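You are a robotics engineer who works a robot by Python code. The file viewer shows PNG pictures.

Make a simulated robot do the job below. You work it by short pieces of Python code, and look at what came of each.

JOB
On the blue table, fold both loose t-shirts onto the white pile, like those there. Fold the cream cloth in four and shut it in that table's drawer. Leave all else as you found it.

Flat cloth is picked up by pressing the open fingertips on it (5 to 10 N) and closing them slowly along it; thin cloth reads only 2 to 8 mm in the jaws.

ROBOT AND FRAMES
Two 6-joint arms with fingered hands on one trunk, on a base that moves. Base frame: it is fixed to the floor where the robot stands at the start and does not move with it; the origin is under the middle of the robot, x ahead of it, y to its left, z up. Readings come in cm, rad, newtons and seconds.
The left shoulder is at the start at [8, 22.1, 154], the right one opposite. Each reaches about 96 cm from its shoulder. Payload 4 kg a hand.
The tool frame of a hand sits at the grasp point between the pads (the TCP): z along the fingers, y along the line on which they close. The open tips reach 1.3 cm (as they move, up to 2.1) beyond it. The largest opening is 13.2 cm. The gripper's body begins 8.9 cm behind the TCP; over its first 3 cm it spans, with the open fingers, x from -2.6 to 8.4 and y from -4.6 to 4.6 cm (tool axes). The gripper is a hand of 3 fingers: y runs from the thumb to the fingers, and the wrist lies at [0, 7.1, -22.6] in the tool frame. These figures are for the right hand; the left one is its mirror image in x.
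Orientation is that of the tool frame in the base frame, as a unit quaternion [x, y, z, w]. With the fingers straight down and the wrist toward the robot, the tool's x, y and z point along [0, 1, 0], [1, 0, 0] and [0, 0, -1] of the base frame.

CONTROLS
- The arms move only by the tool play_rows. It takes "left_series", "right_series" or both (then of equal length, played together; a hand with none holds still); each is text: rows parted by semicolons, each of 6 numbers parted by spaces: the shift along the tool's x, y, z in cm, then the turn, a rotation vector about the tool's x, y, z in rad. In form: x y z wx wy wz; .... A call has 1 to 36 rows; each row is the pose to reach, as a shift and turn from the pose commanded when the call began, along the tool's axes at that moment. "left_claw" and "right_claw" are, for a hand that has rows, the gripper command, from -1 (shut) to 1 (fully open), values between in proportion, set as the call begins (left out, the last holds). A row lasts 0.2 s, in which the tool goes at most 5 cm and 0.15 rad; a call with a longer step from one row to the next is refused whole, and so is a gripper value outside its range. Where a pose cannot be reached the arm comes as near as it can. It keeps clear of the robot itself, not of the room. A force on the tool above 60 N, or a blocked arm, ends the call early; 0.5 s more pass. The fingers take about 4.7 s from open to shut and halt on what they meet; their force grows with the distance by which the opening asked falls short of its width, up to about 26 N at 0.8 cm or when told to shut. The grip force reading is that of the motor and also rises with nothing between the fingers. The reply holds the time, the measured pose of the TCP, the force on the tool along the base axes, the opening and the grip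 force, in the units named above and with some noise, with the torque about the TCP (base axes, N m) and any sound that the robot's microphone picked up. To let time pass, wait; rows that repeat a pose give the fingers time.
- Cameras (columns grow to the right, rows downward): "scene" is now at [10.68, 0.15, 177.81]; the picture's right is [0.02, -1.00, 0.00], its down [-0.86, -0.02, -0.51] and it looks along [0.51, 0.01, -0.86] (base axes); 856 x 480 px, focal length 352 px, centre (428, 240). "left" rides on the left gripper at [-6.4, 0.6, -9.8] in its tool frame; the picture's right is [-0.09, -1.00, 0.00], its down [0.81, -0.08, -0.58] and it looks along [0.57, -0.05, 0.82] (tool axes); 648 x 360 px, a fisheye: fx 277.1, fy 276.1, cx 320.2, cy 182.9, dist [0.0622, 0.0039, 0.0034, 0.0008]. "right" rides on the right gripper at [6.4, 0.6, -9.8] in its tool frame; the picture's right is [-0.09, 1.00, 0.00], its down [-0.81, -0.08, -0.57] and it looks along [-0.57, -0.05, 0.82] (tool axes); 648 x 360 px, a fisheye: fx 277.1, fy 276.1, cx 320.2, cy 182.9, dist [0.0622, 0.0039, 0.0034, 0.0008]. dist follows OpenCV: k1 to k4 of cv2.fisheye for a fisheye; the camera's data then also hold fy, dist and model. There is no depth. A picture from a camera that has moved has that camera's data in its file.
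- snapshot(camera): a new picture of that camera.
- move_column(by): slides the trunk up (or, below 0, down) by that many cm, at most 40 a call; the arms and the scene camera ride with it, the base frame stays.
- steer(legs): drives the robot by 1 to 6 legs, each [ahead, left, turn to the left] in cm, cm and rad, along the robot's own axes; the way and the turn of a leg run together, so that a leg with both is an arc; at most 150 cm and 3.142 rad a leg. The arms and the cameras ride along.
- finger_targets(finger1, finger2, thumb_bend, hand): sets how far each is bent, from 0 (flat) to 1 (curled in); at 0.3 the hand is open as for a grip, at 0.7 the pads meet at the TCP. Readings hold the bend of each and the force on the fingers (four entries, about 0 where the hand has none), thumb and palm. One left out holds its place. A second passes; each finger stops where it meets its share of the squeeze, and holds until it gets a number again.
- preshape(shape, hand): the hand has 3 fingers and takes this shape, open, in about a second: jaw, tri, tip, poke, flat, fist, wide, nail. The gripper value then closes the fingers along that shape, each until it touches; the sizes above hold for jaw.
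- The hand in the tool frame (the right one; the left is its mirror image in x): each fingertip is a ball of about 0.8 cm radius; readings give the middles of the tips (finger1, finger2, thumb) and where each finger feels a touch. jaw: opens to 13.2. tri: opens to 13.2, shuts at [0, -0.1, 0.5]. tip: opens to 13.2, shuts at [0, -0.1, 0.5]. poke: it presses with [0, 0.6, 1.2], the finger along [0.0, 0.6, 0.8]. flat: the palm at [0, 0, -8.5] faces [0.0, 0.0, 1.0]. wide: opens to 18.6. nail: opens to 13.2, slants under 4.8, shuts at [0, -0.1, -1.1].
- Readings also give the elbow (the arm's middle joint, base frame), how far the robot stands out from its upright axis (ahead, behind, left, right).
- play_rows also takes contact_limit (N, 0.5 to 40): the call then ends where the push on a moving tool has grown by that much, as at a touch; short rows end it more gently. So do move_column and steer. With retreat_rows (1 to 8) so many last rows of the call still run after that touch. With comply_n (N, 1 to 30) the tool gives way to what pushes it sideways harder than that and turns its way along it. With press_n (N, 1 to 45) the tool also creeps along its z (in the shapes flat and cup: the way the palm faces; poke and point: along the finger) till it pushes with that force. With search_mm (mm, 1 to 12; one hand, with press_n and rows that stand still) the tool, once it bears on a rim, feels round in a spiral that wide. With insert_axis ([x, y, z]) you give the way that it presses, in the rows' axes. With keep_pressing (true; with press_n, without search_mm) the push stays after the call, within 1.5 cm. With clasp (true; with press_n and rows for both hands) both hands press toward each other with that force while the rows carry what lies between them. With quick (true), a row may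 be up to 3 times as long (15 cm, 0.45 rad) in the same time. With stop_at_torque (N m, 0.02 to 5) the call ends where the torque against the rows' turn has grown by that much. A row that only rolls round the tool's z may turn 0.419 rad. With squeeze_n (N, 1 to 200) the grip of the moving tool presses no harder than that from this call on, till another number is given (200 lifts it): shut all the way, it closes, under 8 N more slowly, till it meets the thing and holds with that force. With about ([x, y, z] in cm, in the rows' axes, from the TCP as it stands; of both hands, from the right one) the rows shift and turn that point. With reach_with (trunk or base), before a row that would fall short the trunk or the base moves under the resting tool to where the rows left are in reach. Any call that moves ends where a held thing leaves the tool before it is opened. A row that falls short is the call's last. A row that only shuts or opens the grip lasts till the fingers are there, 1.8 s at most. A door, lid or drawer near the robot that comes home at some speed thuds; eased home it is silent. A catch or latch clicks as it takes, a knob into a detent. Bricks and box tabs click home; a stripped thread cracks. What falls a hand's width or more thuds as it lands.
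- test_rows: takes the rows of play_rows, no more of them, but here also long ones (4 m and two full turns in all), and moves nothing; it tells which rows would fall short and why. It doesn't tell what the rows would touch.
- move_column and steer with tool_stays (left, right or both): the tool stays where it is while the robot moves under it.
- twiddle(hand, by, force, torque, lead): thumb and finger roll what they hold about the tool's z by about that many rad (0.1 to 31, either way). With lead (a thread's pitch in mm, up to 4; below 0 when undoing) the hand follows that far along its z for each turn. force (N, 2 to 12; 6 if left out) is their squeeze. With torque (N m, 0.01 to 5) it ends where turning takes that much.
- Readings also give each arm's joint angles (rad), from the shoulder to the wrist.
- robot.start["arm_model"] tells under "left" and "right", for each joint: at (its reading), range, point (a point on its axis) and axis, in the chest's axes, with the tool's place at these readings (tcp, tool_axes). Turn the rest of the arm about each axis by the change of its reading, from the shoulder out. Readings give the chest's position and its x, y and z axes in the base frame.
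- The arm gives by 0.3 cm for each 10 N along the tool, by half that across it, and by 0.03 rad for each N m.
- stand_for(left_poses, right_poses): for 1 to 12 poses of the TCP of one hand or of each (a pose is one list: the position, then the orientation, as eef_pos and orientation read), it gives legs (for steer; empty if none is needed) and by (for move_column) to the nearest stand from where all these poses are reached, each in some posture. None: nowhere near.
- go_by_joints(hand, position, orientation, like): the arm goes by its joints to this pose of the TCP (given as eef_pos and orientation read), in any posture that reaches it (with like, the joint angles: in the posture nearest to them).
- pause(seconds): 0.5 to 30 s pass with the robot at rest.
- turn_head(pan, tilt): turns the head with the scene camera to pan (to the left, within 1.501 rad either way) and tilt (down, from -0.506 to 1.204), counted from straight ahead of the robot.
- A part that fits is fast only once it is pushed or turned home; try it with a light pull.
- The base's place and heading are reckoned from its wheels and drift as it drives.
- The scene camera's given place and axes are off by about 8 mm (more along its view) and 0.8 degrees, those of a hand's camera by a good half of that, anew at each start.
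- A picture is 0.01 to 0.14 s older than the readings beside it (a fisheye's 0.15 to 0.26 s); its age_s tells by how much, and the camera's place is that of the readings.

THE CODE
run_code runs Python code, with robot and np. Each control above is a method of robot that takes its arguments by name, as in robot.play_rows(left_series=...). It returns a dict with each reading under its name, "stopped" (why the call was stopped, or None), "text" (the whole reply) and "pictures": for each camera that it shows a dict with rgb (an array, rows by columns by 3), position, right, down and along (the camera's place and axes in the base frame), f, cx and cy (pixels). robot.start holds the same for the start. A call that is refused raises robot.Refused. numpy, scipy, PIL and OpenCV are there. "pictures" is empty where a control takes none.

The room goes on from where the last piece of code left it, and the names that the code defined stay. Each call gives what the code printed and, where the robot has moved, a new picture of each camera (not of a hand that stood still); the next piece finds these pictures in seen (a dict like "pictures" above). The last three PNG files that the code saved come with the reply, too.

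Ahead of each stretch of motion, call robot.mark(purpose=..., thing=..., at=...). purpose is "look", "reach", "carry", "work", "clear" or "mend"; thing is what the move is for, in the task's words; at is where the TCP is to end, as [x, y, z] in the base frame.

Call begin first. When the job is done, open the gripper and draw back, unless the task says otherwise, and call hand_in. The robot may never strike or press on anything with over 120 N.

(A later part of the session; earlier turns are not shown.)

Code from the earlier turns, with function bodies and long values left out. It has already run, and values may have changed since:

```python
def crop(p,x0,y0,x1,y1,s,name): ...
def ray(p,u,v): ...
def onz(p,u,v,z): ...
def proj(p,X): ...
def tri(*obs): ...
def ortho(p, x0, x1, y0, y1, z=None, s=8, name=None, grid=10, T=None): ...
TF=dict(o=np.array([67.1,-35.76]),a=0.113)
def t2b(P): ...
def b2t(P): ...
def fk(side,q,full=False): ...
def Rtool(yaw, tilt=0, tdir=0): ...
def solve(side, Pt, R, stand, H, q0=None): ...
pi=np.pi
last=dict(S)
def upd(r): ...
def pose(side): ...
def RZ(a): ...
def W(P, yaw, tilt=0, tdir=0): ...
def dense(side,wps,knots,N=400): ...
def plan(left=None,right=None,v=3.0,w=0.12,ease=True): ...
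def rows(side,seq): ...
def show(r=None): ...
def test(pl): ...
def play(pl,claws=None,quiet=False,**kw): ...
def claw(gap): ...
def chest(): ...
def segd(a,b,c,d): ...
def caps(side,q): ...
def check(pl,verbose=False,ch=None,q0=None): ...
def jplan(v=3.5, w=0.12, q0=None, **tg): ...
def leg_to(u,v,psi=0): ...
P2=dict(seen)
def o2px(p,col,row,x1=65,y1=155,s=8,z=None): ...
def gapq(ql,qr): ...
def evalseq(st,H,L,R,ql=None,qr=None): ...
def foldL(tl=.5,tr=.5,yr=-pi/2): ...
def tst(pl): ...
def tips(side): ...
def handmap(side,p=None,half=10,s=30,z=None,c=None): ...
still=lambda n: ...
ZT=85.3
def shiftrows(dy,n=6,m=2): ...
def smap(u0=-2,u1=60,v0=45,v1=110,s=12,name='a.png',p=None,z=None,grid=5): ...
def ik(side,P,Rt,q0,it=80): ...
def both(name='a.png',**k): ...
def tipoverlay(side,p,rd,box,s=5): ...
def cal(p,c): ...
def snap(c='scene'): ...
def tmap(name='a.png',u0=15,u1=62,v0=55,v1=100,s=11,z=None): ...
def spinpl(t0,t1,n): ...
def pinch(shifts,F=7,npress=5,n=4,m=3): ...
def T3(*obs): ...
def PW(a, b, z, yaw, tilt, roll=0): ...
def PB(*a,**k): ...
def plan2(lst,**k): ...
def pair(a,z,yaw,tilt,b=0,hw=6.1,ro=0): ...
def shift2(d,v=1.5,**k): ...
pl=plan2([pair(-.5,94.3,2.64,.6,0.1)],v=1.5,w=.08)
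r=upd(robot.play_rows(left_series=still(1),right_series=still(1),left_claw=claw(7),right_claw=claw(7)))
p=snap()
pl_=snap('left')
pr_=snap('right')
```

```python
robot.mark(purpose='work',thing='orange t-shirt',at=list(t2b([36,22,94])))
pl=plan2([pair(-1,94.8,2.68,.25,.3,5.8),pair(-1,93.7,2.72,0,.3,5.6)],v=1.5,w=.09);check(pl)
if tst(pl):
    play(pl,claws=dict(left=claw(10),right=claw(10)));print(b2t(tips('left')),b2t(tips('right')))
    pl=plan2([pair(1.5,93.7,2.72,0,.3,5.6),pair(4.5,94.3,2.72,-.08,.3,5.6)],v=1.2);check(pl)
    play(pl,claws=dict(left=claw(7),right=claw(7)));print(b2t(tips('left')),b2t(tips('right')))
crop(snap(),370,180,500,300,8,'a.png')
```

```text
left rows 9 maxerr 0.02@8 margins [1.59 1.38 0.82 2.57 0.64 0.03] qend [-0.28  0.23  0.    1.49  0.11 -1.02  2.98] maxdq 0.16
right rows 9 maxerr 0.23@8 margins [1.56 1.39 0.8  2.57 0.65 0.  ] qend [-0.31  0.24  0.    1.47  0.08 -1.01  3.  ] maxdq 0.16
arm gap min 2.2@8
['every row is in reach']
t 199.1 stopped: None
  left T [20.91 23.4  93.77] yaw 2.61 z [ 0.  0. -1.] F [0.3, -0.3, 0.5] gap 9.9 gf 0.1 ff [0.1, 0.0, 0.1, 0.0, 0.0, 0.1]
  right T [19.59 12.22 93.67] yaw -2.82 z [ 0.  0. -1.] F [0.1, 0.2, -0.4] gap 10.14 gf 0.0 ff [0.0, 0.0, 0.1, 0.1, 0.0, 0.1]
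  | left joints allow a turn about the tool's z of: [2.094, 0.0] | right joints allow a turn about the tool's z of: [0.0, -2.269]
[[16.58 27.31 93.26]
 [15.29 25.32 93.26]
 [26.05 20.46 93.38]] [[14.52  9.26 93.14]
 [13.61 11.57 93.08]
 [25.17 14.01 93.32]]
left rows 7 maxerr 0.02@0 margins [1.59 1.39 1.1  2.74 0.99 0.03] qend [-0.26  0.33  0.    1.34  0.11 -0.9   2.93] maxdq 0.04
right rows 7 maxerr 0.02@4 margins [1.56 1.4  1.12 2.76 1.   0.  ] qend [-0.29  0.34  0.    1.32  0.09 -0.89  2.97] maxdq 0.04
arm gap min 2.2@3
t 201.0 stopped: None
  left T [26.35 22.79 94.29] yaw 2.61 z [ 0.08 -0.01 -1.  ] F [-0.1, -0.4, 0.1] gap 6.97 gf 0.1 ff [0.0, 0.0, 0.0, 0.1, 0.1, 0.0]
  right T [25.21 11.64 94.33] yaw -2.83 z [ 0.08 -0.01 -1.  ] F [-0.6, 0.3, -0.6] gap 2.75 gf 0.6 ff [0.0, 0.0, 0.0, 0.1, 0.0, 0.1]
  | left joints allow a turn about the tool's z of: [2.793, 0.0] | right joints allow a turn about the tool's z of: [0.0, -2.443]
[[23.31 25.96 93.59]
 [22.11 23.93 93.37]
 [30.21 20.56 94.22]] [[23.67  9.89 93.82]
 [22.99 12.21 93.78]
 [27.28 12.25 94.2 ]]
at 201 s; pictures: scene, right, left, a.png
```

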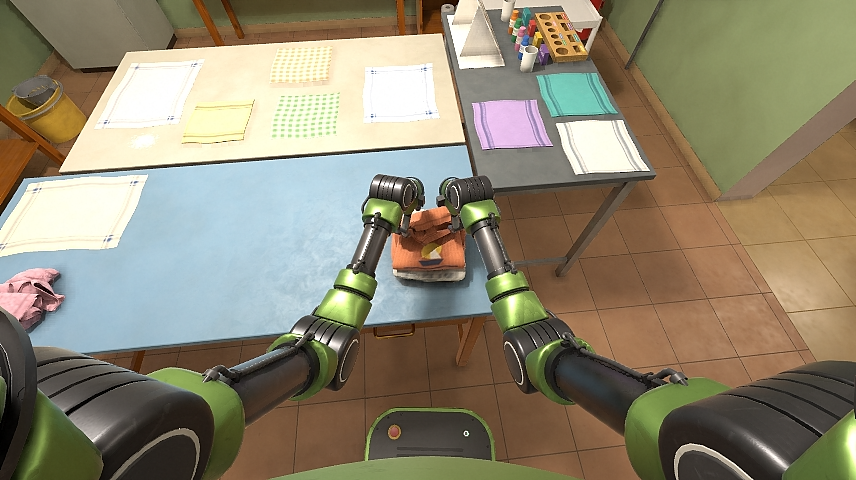

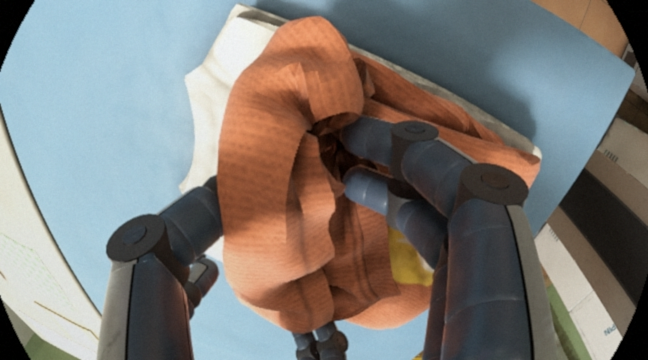

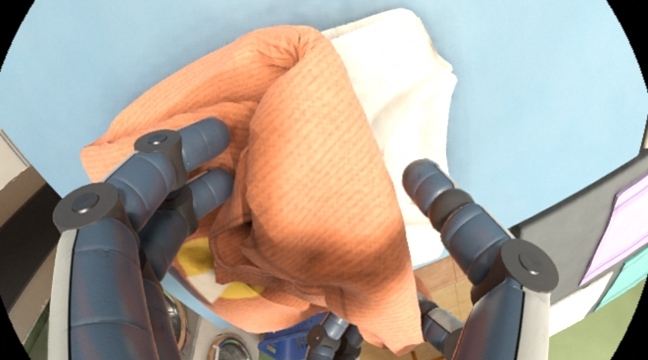

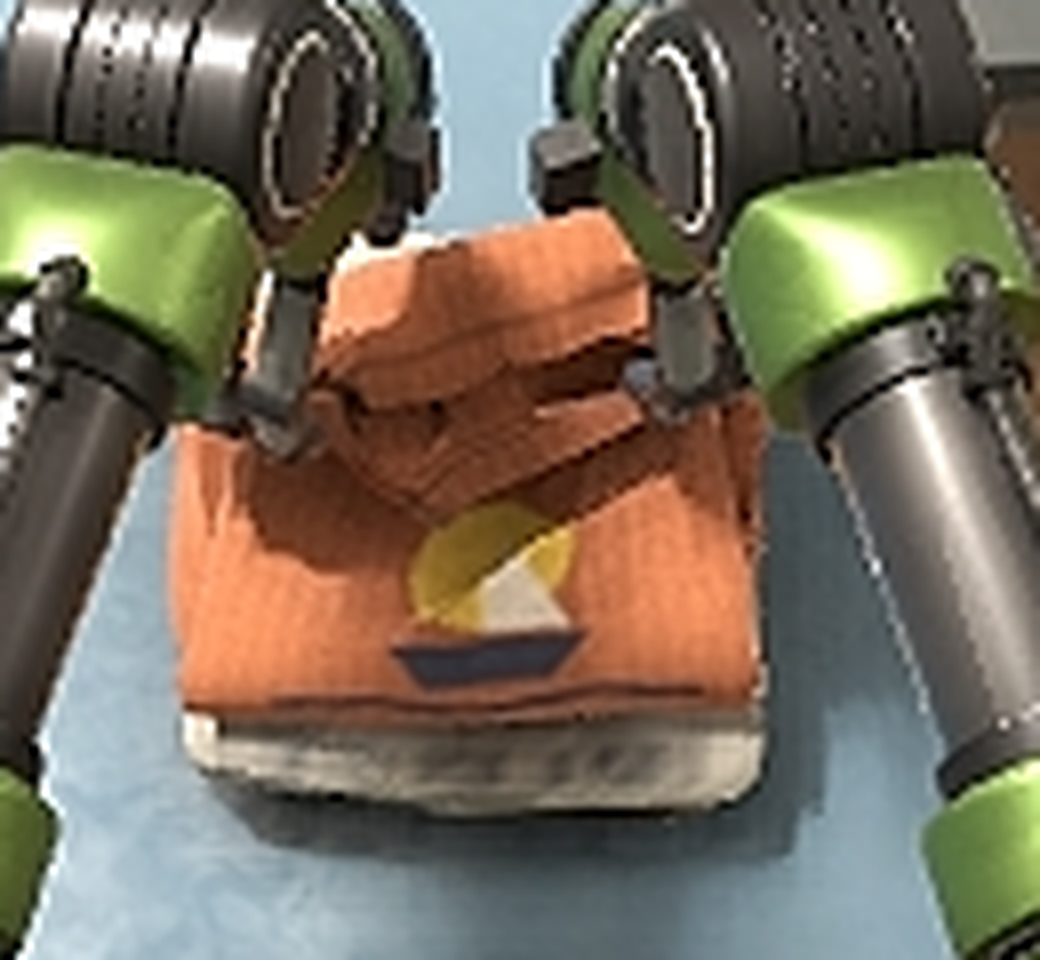

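```python
r=upd(robot.play_rows(right_series=still(1),right_claw=claw(7.5)));print(last['right_finger_gap'])
pl=plan2([pair(9,94.4,2.72,-.15,.3,5.6),pair(13,94.0,2.72,-.25,.3,5.7),pair(16.5,93.8,2.72,-.33,.3,5.9),pair(18,100,2.6,-.33,.3,9)],v=1.3);check(pl)
if tst(pl): play(pl)
crop(snap(),370,180,500,300,8,'a.png')
```

```text
7.44
left rows 17 maxerr 0.02@13 margins [1.61 1.49 0.82 2.51 1.12 0.07] qend [-0.15  0.57  0.    1.05  0.35 -0.67  2.52] maxdq 0.11
right rows 17 maxerr 0.02@14 margins [1.58 1.51 0.8  2.55 1.13 0.04] qend [-0.18  0.58  0.    1.03  0.32 -0.66  2.56] maxdq 0.11
arm gap min 2.2@1
['every row is in reach']
t 206.2 stopped: None
  left T [40.28 24.66 99.96] yaw 2.47 z [ 0.32 -0.04 -0.95] F [-0.3, -1.0, 0.2] gap 7.0 gf 0.0 ff [0.0, 0.1, 0.0, 0.1, 0.0, 0.0]
  right T [38.29  6.76 99.98] yaw -2.69 z [ 0.32 -0.03 -0.95] F [-1.3, -0.8, -1.0] gap 7.46 gf 0.1 ff [0.0, 0.0, 0.0, 0.0, 0.0, 0.0]
  | left joints allow a turn about the tool's z of: [1.396, -0.175] | right joints allow a turn about the tool's z of: [0.175, -1.396]
at 206 s; pictures: scene, right, left, a.png
```

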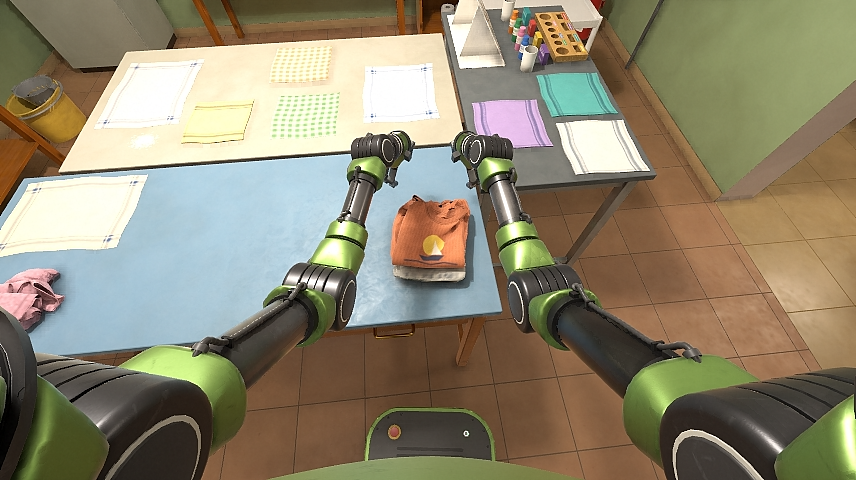

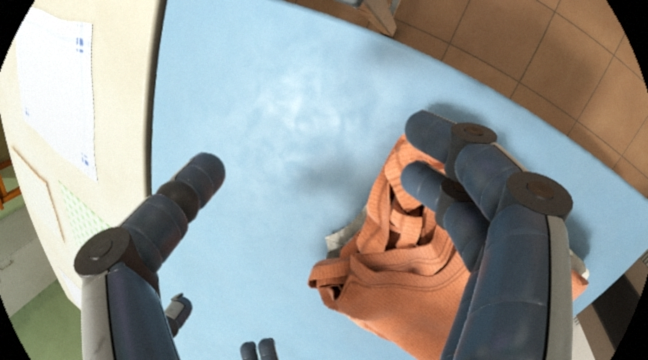

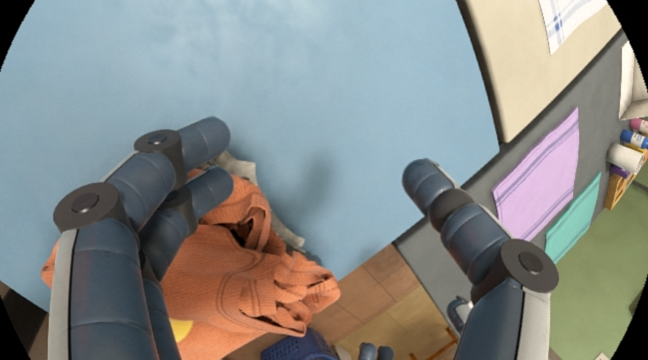

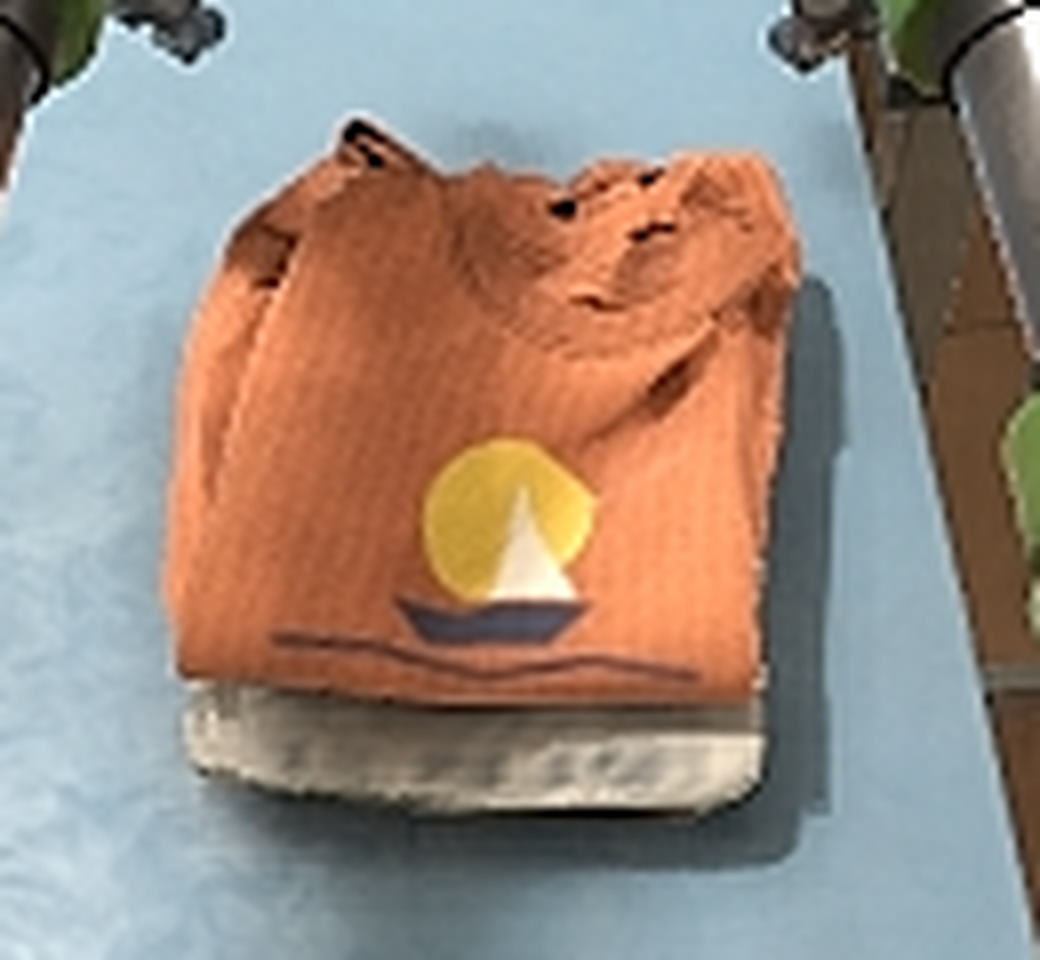

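```python
p=snap();pl_=snap('left');pr_=snap('right')
crop(pl_,130,130,370,360,4,'a.png');crop(pr_,290,110,530,360,4,'b.png')
ortho(p,5,40,0,35,s=24,T=t2b,z=92,grid=5,name='c.png')
print('left peak',T3((p,370+355/8-.5,180+125/8-.5),(pr_,311,283)))
print('right corner',T3((p,370+765/8-.5,180+160/8-.5),(pl_,338,292)))
print('collar low',T3((p,370+585/8-.5,180+355/8-.5),(pl_,222,285)))
```

```text
left peak (array([35.47, 21.05, 93.27]), array([0.27, 0.27]))
right corner (array([34.04,  5.88, 90.86]), array([0.01, 0.01]))
collar low (array([26.18, 14.21, 89.8 ]), array([0.96, 0.96]))
at 206 s; pictures: a.png, b.png, c.png
```

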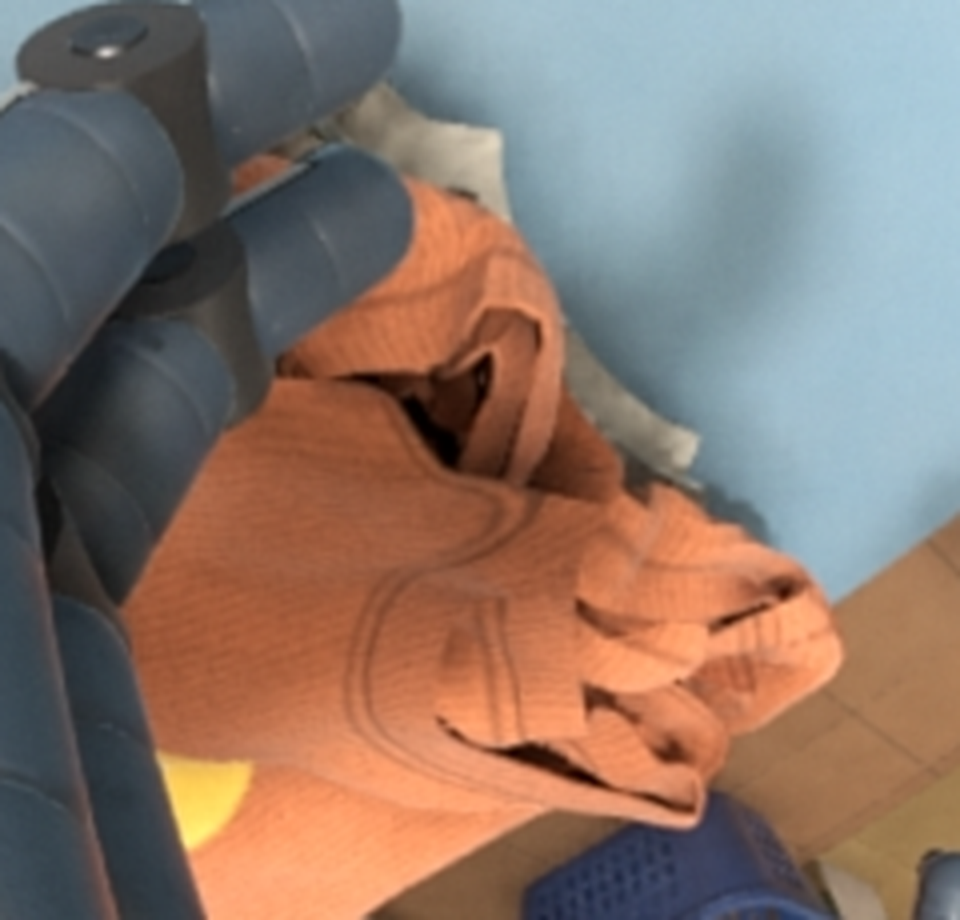

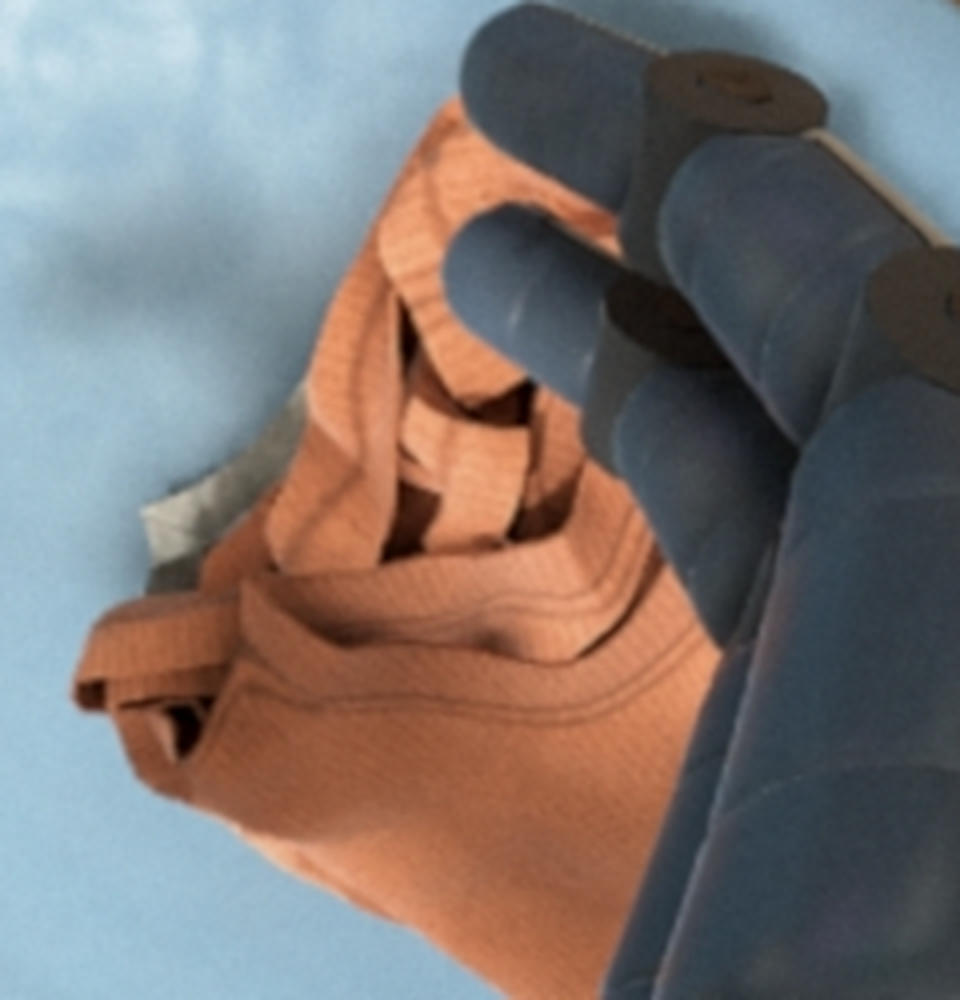

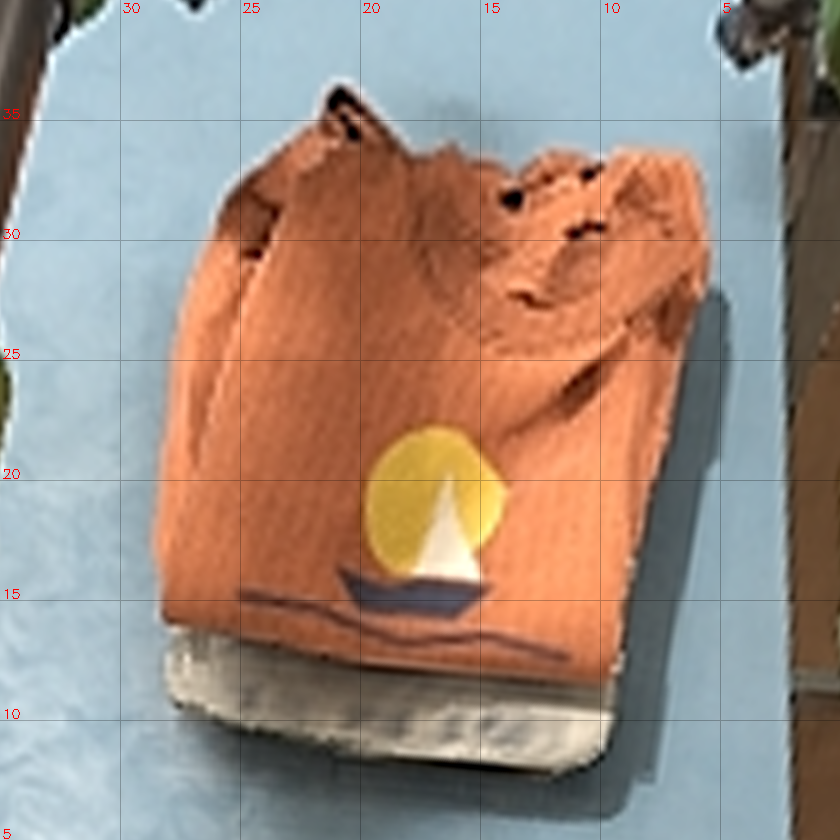

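```python
robot.mark(purpose='work',thing='orange t-shirt',at=list(t2b([31,23.5,91.5])))
pl=plan(left=[W((33,21.5,98),2.45,.1,0),W((30.8,20.3,95),2.5,0,0),W((30.8,20.3,92.8),2.5,0,0)],right=[W((34,4,101),-2.55,.25,0),W((30,1,102),-2.4,.2,0),W((28,0,102.5),-2.35,.2,0)],v=2,w=.1);check(pl)
if tst(pl):
    play(pl,claws=dict(left=claw(3.5),right=claw(4)),quiet=True)
    r=play(plan(left=[W((30.8,20.3,90.2),2.5)],v=.5,ease=False),contact_limit=3)
    z=pose('left')[0][2]
    play(plan(left=[W((31.6,23.6,z),2.5)],v=.7),press_n=3)
    robot.mark(purpose='clear',thing='orange t-shirt',at=list(t2b([26,36,102])))
    play(plan(left=[W((31.6,24.5,z+4),2.5),W((26,36,102),2.1,.15,0)],v=2.5))
p=snap();ortho(p,5,40,0,35,s=24,T=t2b,z=92,grid=5,name='c.png');
```

```text
left rows 10 maxerr 0.02@0 margins [1.62 1.61 0.93 2.53 1.07 0.22] qend [-0.25  0.56  0.    0.96  0.24 -0.85  2.76] maxdq 0.06
right rows 10 maxerr 0.02@8 margins [1.7  1.55 1.01 2.28 0.78 0.46] qend [ 0.    0.4   0.    1.45  0.59 -1.23  2.17] maxdq 0.09
arm gap min 8.3@2
['every row is in reach']
t 210.4 stopped: stopped in row 5 (left hand): the force on the tool changed by as much as was asked; the commanded pose now lies on the row's line, as far along as the tool got
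  left T [30.94 20.22 91.64] yaw 2.50 z [ 0.  0. -1.] F [-0.2, -0.1, 2.6] gap 3.41 gf 0.1 ff [0.1, 0.0, 0.0, 0.0, 0.2, 0.1]
  right T [ 28.02  -0.03 102.48] yaw -2.34 z [ 0.2  -0.   -0.98] F [-0.7, -0.8, -1.1] gap 3.92 gf 0.1 ff [0.0, 0.1, 0.0, 0.1, 0.0, 0.0]
  | left joints allow a turn about the tool's z of: [1.047, -0.175] | stopped in row 5 (left hand): the force on the tool changed by as much as was asked; the commanded pose now lies on the row's line, as far along as the tool got
t 212.6 stopped: None
  left T [31.44 23.58 91.54] yaw 2.50 z [ 0.  0. -1.] F [-0.4, -2.1, 2.4] gap 3.41 gf 0.0 ff [0.0, 0.1, 0.0, 0.0, 0.1, 0.0]
  right T [ 27.94  -0.04 102.51] yaw -2.34 z [ 0.2  -0.   -0.98] F [-0.9, -0.7, -0.8] gap 3.92 gf 0.1 ff [0.1, 0.0, 0.1, 0.0, 0.1, 0.0]
  | left joints allow a turn about the tool's z of: [1.047, -0.175]
t 215.1 stopped: None
  left T [ 26.06  36.12 101.95] yaw 2.09 z [ 0.14 -0.   -0.99] F [0.3, -0.7, 0.7] gap 3.48 gf 0.0 ff [0.1, 0.0, 0.1, 0.0, 0.0, 0.0]
  right T [ 27.98   0.03 102.51] yaw -2.34 z [ 0.2  -0.   -0.98] F [-0.6, -0.6, -0.6] gap 3.92 gf 0.0 ff [0.0, 0.0, 0.0, 0.1, 0.0, 0.1]
  | left joints allow a turn about the tool's z of: [1.047, -0.698]
at 215 s; pictures: scene, right, left, c.png
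```

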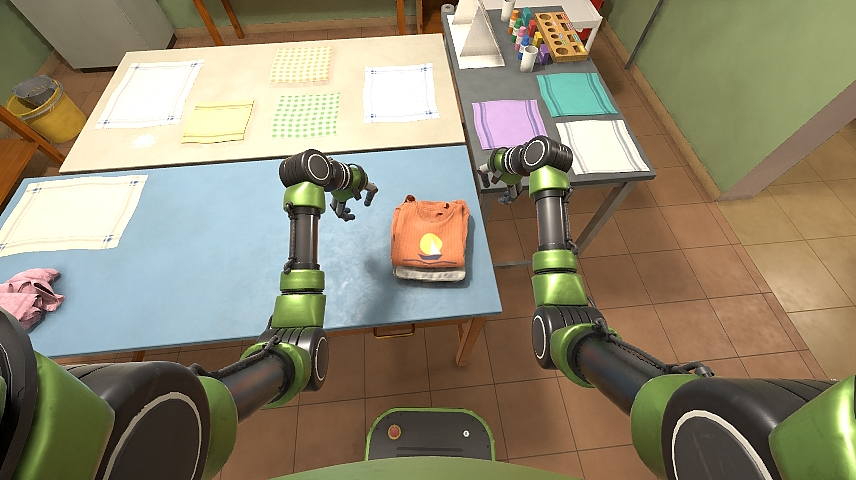

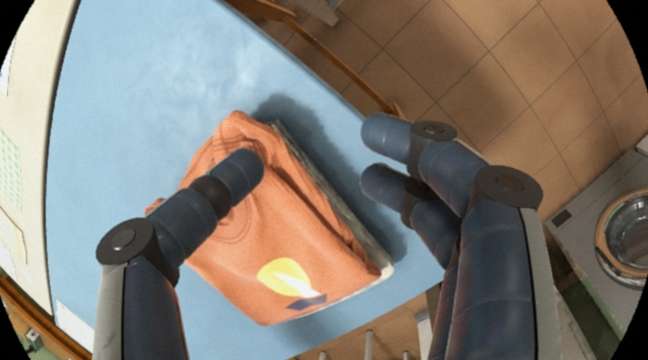

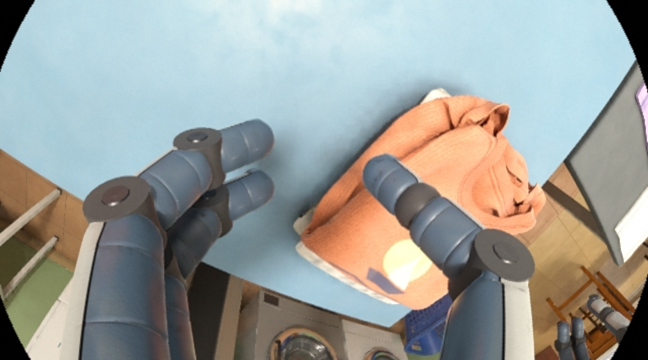

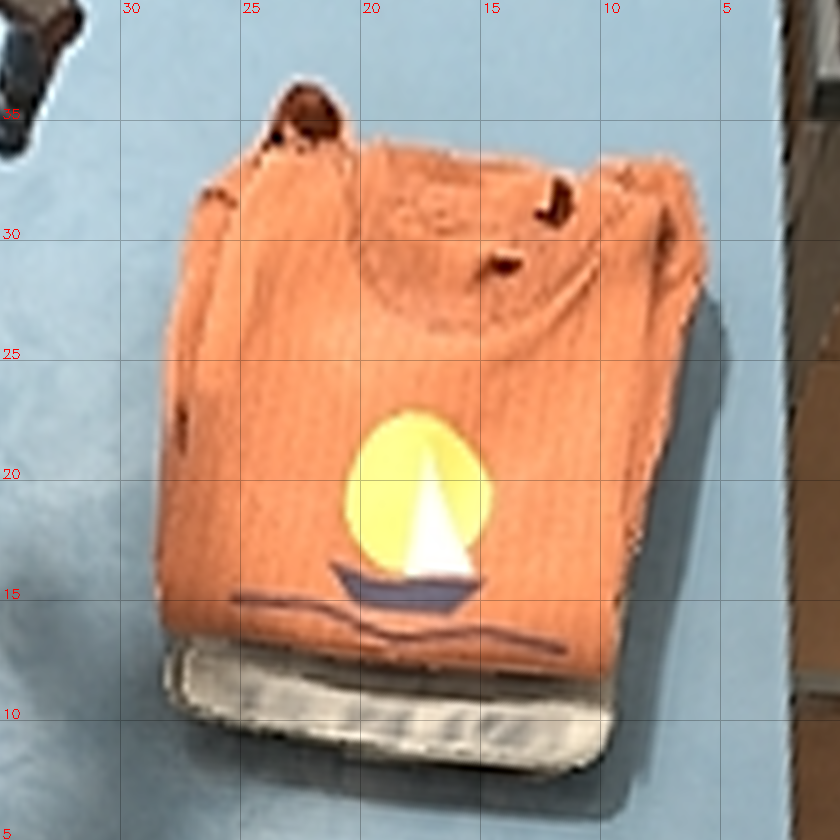

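```python
for nm,(u,v,z) in dict(shelf_leg=(188,158,0),shelf_low=(165,130,20),shelf_top=(110,38,85),shelf_top2=(0,190,85)).items(): print(nm,b2t(onz(P2['scene'],u,v,z)))
robot.mark(purpose='reach',thing='pink t-shirt',at=list(t2b([28,135,102])))
r=upd(robot.steer(legs=[leg_to(-36,116,0)]));show(r);print(b2t(chest()[0]))
p=snap();ortho(p,-5,65,-5,155,s=9,T=t2b,z=ZT,name='b.png');
```

```text
shelf_leg [151.74 241.57   0.  ]
shelf_low [156.6  246.24  20.  ]
shelf_top [145.46 225.31  85.  ]
shelf_top2 [ 56.86 220.12  85.  ]
t 220.4 stopped: None
  left T [ 27.8 137.4 102. ] yaw 2.20 z [ 0.14  0.01 -0.99] F [-0.3, -0.6, 0.3] gap 3.48 gf 0.0 ff [0.1, 0.1, 0.0, 0.0, 0.0, 0.0]
  right T [ 33.47 101.69 102.51] yaw -2.24 z [ 0.2   0.02 -0.98] F [-0.5, -0.7, -1.1] gap 3.92 gf 0.0 ff [0.1, 0.2, 0.0, 0.1, 0.0, 0.0]
[-34.81 118.08 150.98]
at 220 s; pictures: scene, right, left, b.png
```

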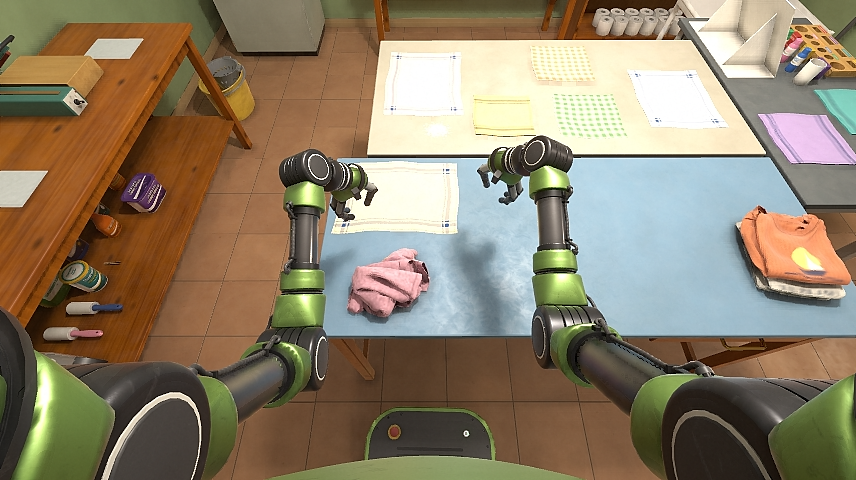

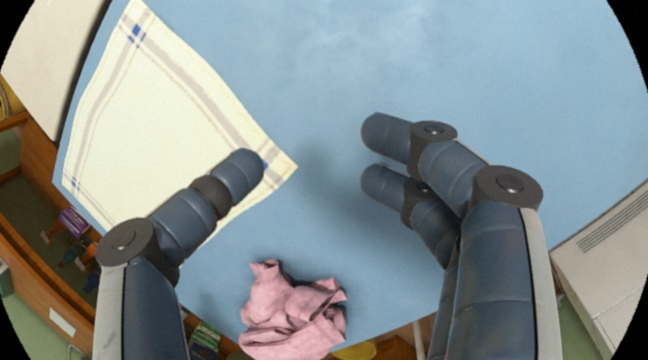

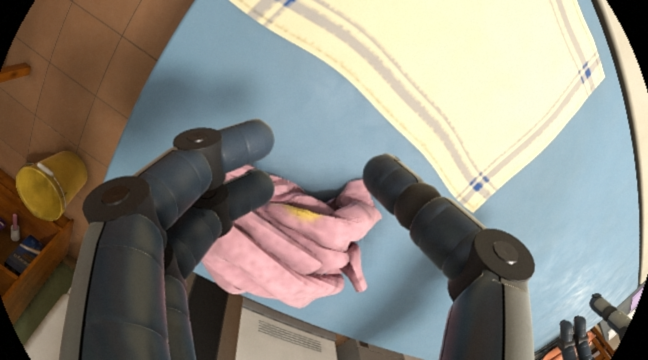

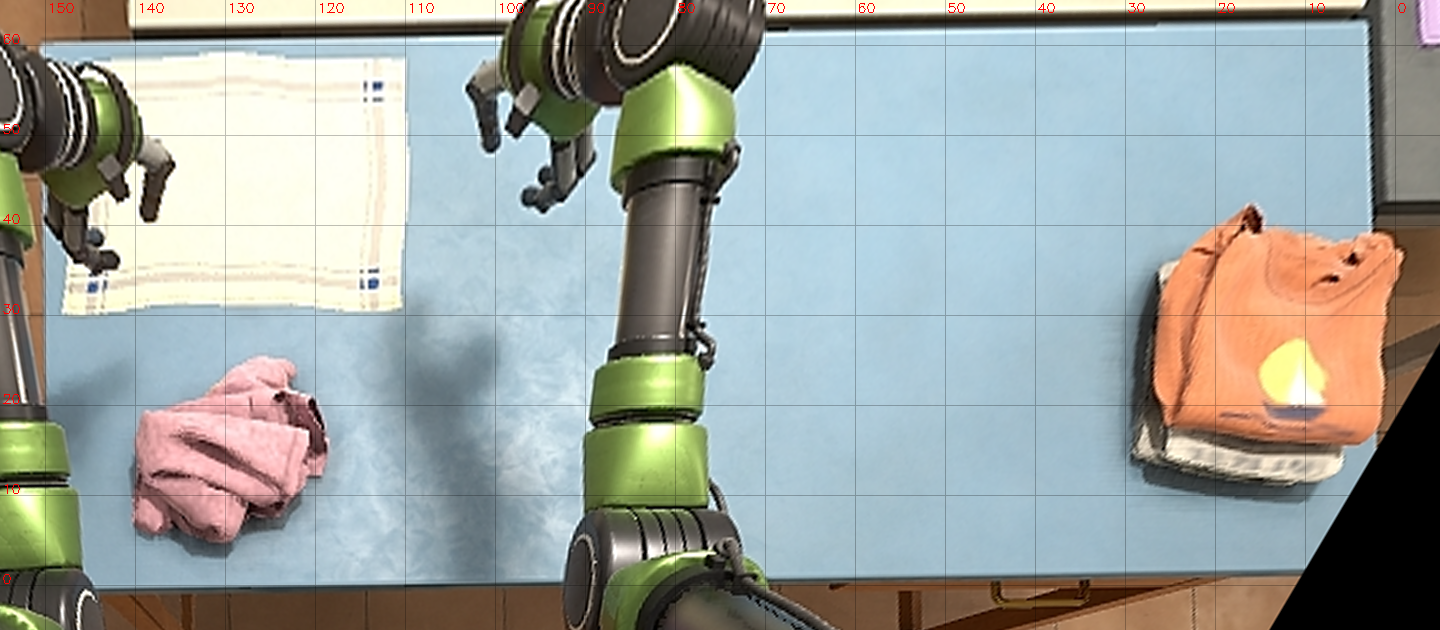

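```python
def register(p=None,apply=True):
    p=p or snap()
    for it in range(2):
        s=8;im=ortho(p,-8,68,-8,158,s=s,T=t2b,z=ZT,grid=0).astype(int)
        m=(im[...,2]>im[...,0]+18)&(im[...,2]>135)&(im[...,1]>im[...,0]+8)
        U=68-(np.arange(m.shape[0])+.5)/s;V=158-(np.arange(m.shape[1])+.5)/s
        A=[];b=[]
        def edge(line,co,c,inside):
            w=np.abs(co-c)<5;l=line[w];x=co[w]
            o=np.argsort(x*inside);l=l[o];x=x[o]
            if l[:6].any() or not l[-6:].all(): return None
            k=np.where(~l)[0].max()
            if l[:k].sum()>3: return None
            return (x[k]+x[k+1])/2-c
        for j in range(0,len(V),8):
            if 4<V[j]<146:
                for c,ins in((.4,1),(60.7,-1)):
                    e=edge(m[:,j],U,c,ins)
                    if e is not None: A.append([1,0,-V[j]]);b.append(e)
        for i in range(0,len(U),8):
            if 3<U[i]<58:
                for c,ins in((1.3,1),(148.4,-1)):
                    e=edge(m[i],V,c,ins)
                    if e is not None: A.append([0,1,U[i]]);b.append(e)
        A=np.array(A);b=np.array(b);w=np.ones(len(b))
        for _ in range(8):
            x=np.linalg.lstsq(np.vstack([A*w[:,None],np.eye(3)*.05]),np.r_[b*w,0,0,0],rcond=None)[0];w=1/np.sqrt(1+((A@x-b)/.5)**2)
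        print('reg',x.round(4).tolist(),'n',int(A[:,0].sum()),int(A[:,1].sum()),'res %.2f'%np.median(np.abs(A@x-b)))
        if not apply: return
        TF['o']=t2b([x[0],x[1],0])[:2];TF['a']+=x[2]
register(p)
print(b2t(chest()[0]),last['robot x, y, heading'][2]-TF['a'])
crop(p,335,235,445,330,10,'a.png');crop(snap('left'),185,150,395,320,5,'b.png');crop(snap('right'),225,245,365,360,7,'c.png')
```

```text
reg [1.7991, 0.5511, 0.0187] n 177 49 res 0.24
reg [-0.0203, 0.0397, -0.0002] n 182 52 res 0.26
[-34.41 118.14 150.98] -0.024439798080916772
at 220 s; pictures: a.png, b.png, c.png
```

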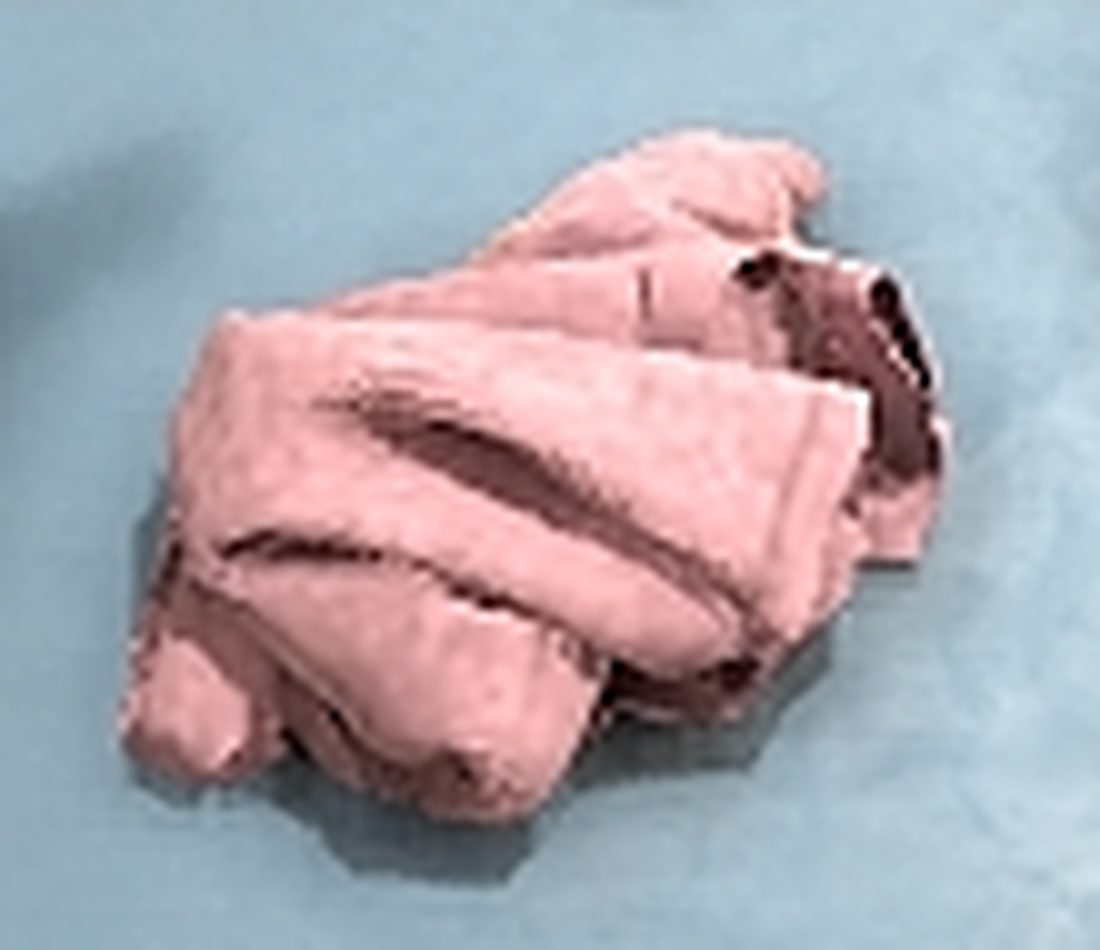

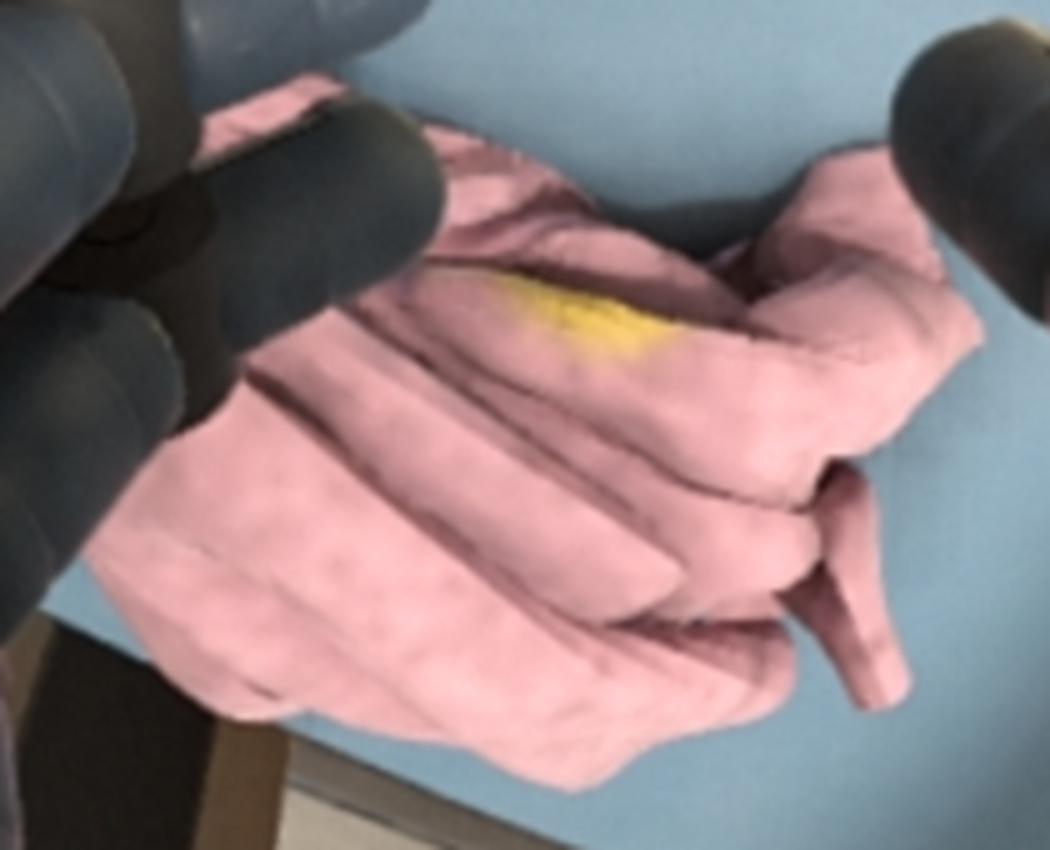

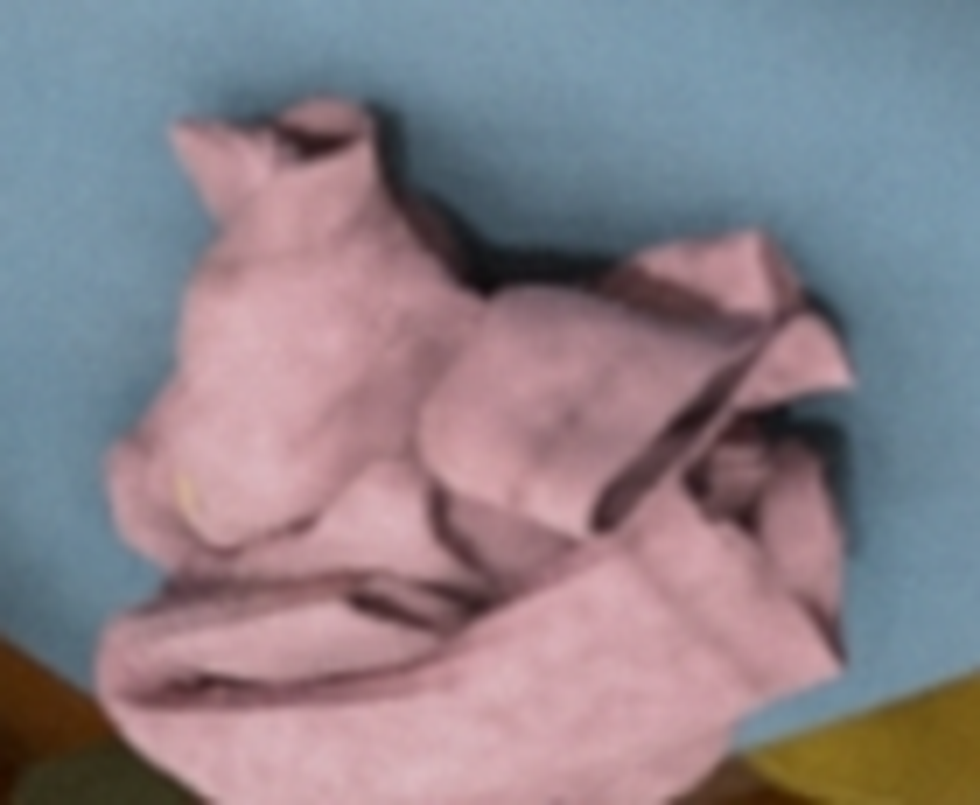

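```python
p=snap();pl_=snap('left');pr_=snap('right')
S_=lambda a,b:(p,335+a/10-.5,235+b/10-.5);L_=lambda a,b:(pl_,185+a/5-.5,150+b/5-.5);R_=lambda a,b:(pr_,225+a/7-.5,245+b/7-.5)
print('hem corner',T3(S_(868,395),R_(690,490)),T3(S_(868,395),L_(790,630)),T3(S_(868,395),R_(690,490),L_(790,640)))
print('hem next',T3(S_(790,640),R_(845,670)))
print('sleeve top',T3(S_(885,275),R_(595,530)))
print('sleeve low',T3(S_(915,555),R_(855,385)),T3(S_(915,555),L_(880,708)))
print('collar tip',T3(S_(825,175),R_(175,128)),T3(S_(825,175),L_(982,335)))
print('left top',T3(S_(228,318),R_(100,660)))
```

```text
hem corner (array([ 15.2 , 119.85,  90.53]), array([0.19, 0.19])) (array([ 15.54, 119.88,  89.22]), array([0.19, 0.19])) (array([ 15.33, 120.06,  90.04]), array([0.34, 0.43, 0.44]))
hem next (array([  8.45, 121.81,  90.41]), array([0.2, 0.2]))
sleeve top (array([ 17.5 , 119.4 ,  93.01]), array([0.22, 0.22]))
sleeve low (array([ 12.31, 118.65,  86.55]), array([0.18, 0.18])) (array([ 12.98, 117.05,  88.38]), array([2.02, 2.02]))
collar tip (array([ 25.16, 122.21,  87.35]), array([1.96, 1.96])) (array([ 23.67, 121.02,  86.83]), array([0.04, 0.04]))
left top (array([ 17.52, 136.87,  90.88]), array([0.33, 0.33]))
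at 220 s; pictures: none, as the robot has not moved
```

```python
robot.mark(purpose='reach',thing='pink t-shirt',at=list(t2b([12.5,121.5,90.5])))
pl=plan(right=[W((20,111,101),-1.9,.3,1.0),W((12.5,119,97),-1.62,.35,pi/2)],v=3);check(pl)
if tst(pl): play(pl,claws=dict(right=claw(4.5)))
pr2=snap('right');crop(pr2,130,0,480,260,4,'a.png')
```

```text
right rows 12 maxerr 0.01@0 margins [1.63 1.21 0.8  1.86 0.57 0.85] qend [-0.24  0.06  0.    1.68  1.01 -1.44  1.87] maxdq 0.07
arm gap min 16.8@11
['every row is in reach']
t 223.9 stopped: None
  left T [ 28.54 136.44 101.97] yaw 2.18 z [ 0.14  0.01 -0.99] F [0.2, -0.5, 0.1] gap 3.48 gf 0.1 ff [0.0, 0.0, 0.0, 0.1, 0.1, 0.0]
  right T [ 12.53 119.09  96.92] yaw -1.62 z [-0.    0.34 -0.94] F [-0.7, 1.0, -2.2] gap 4.47 gf 0.1 ff [0.0, 0.1, 0.1, 0.0, 0.0, 0.1]
  | right joints allow a turn about the tool's z of: [0.873, -0.873]
at 224 s; pictures: scene, right, a.png
```

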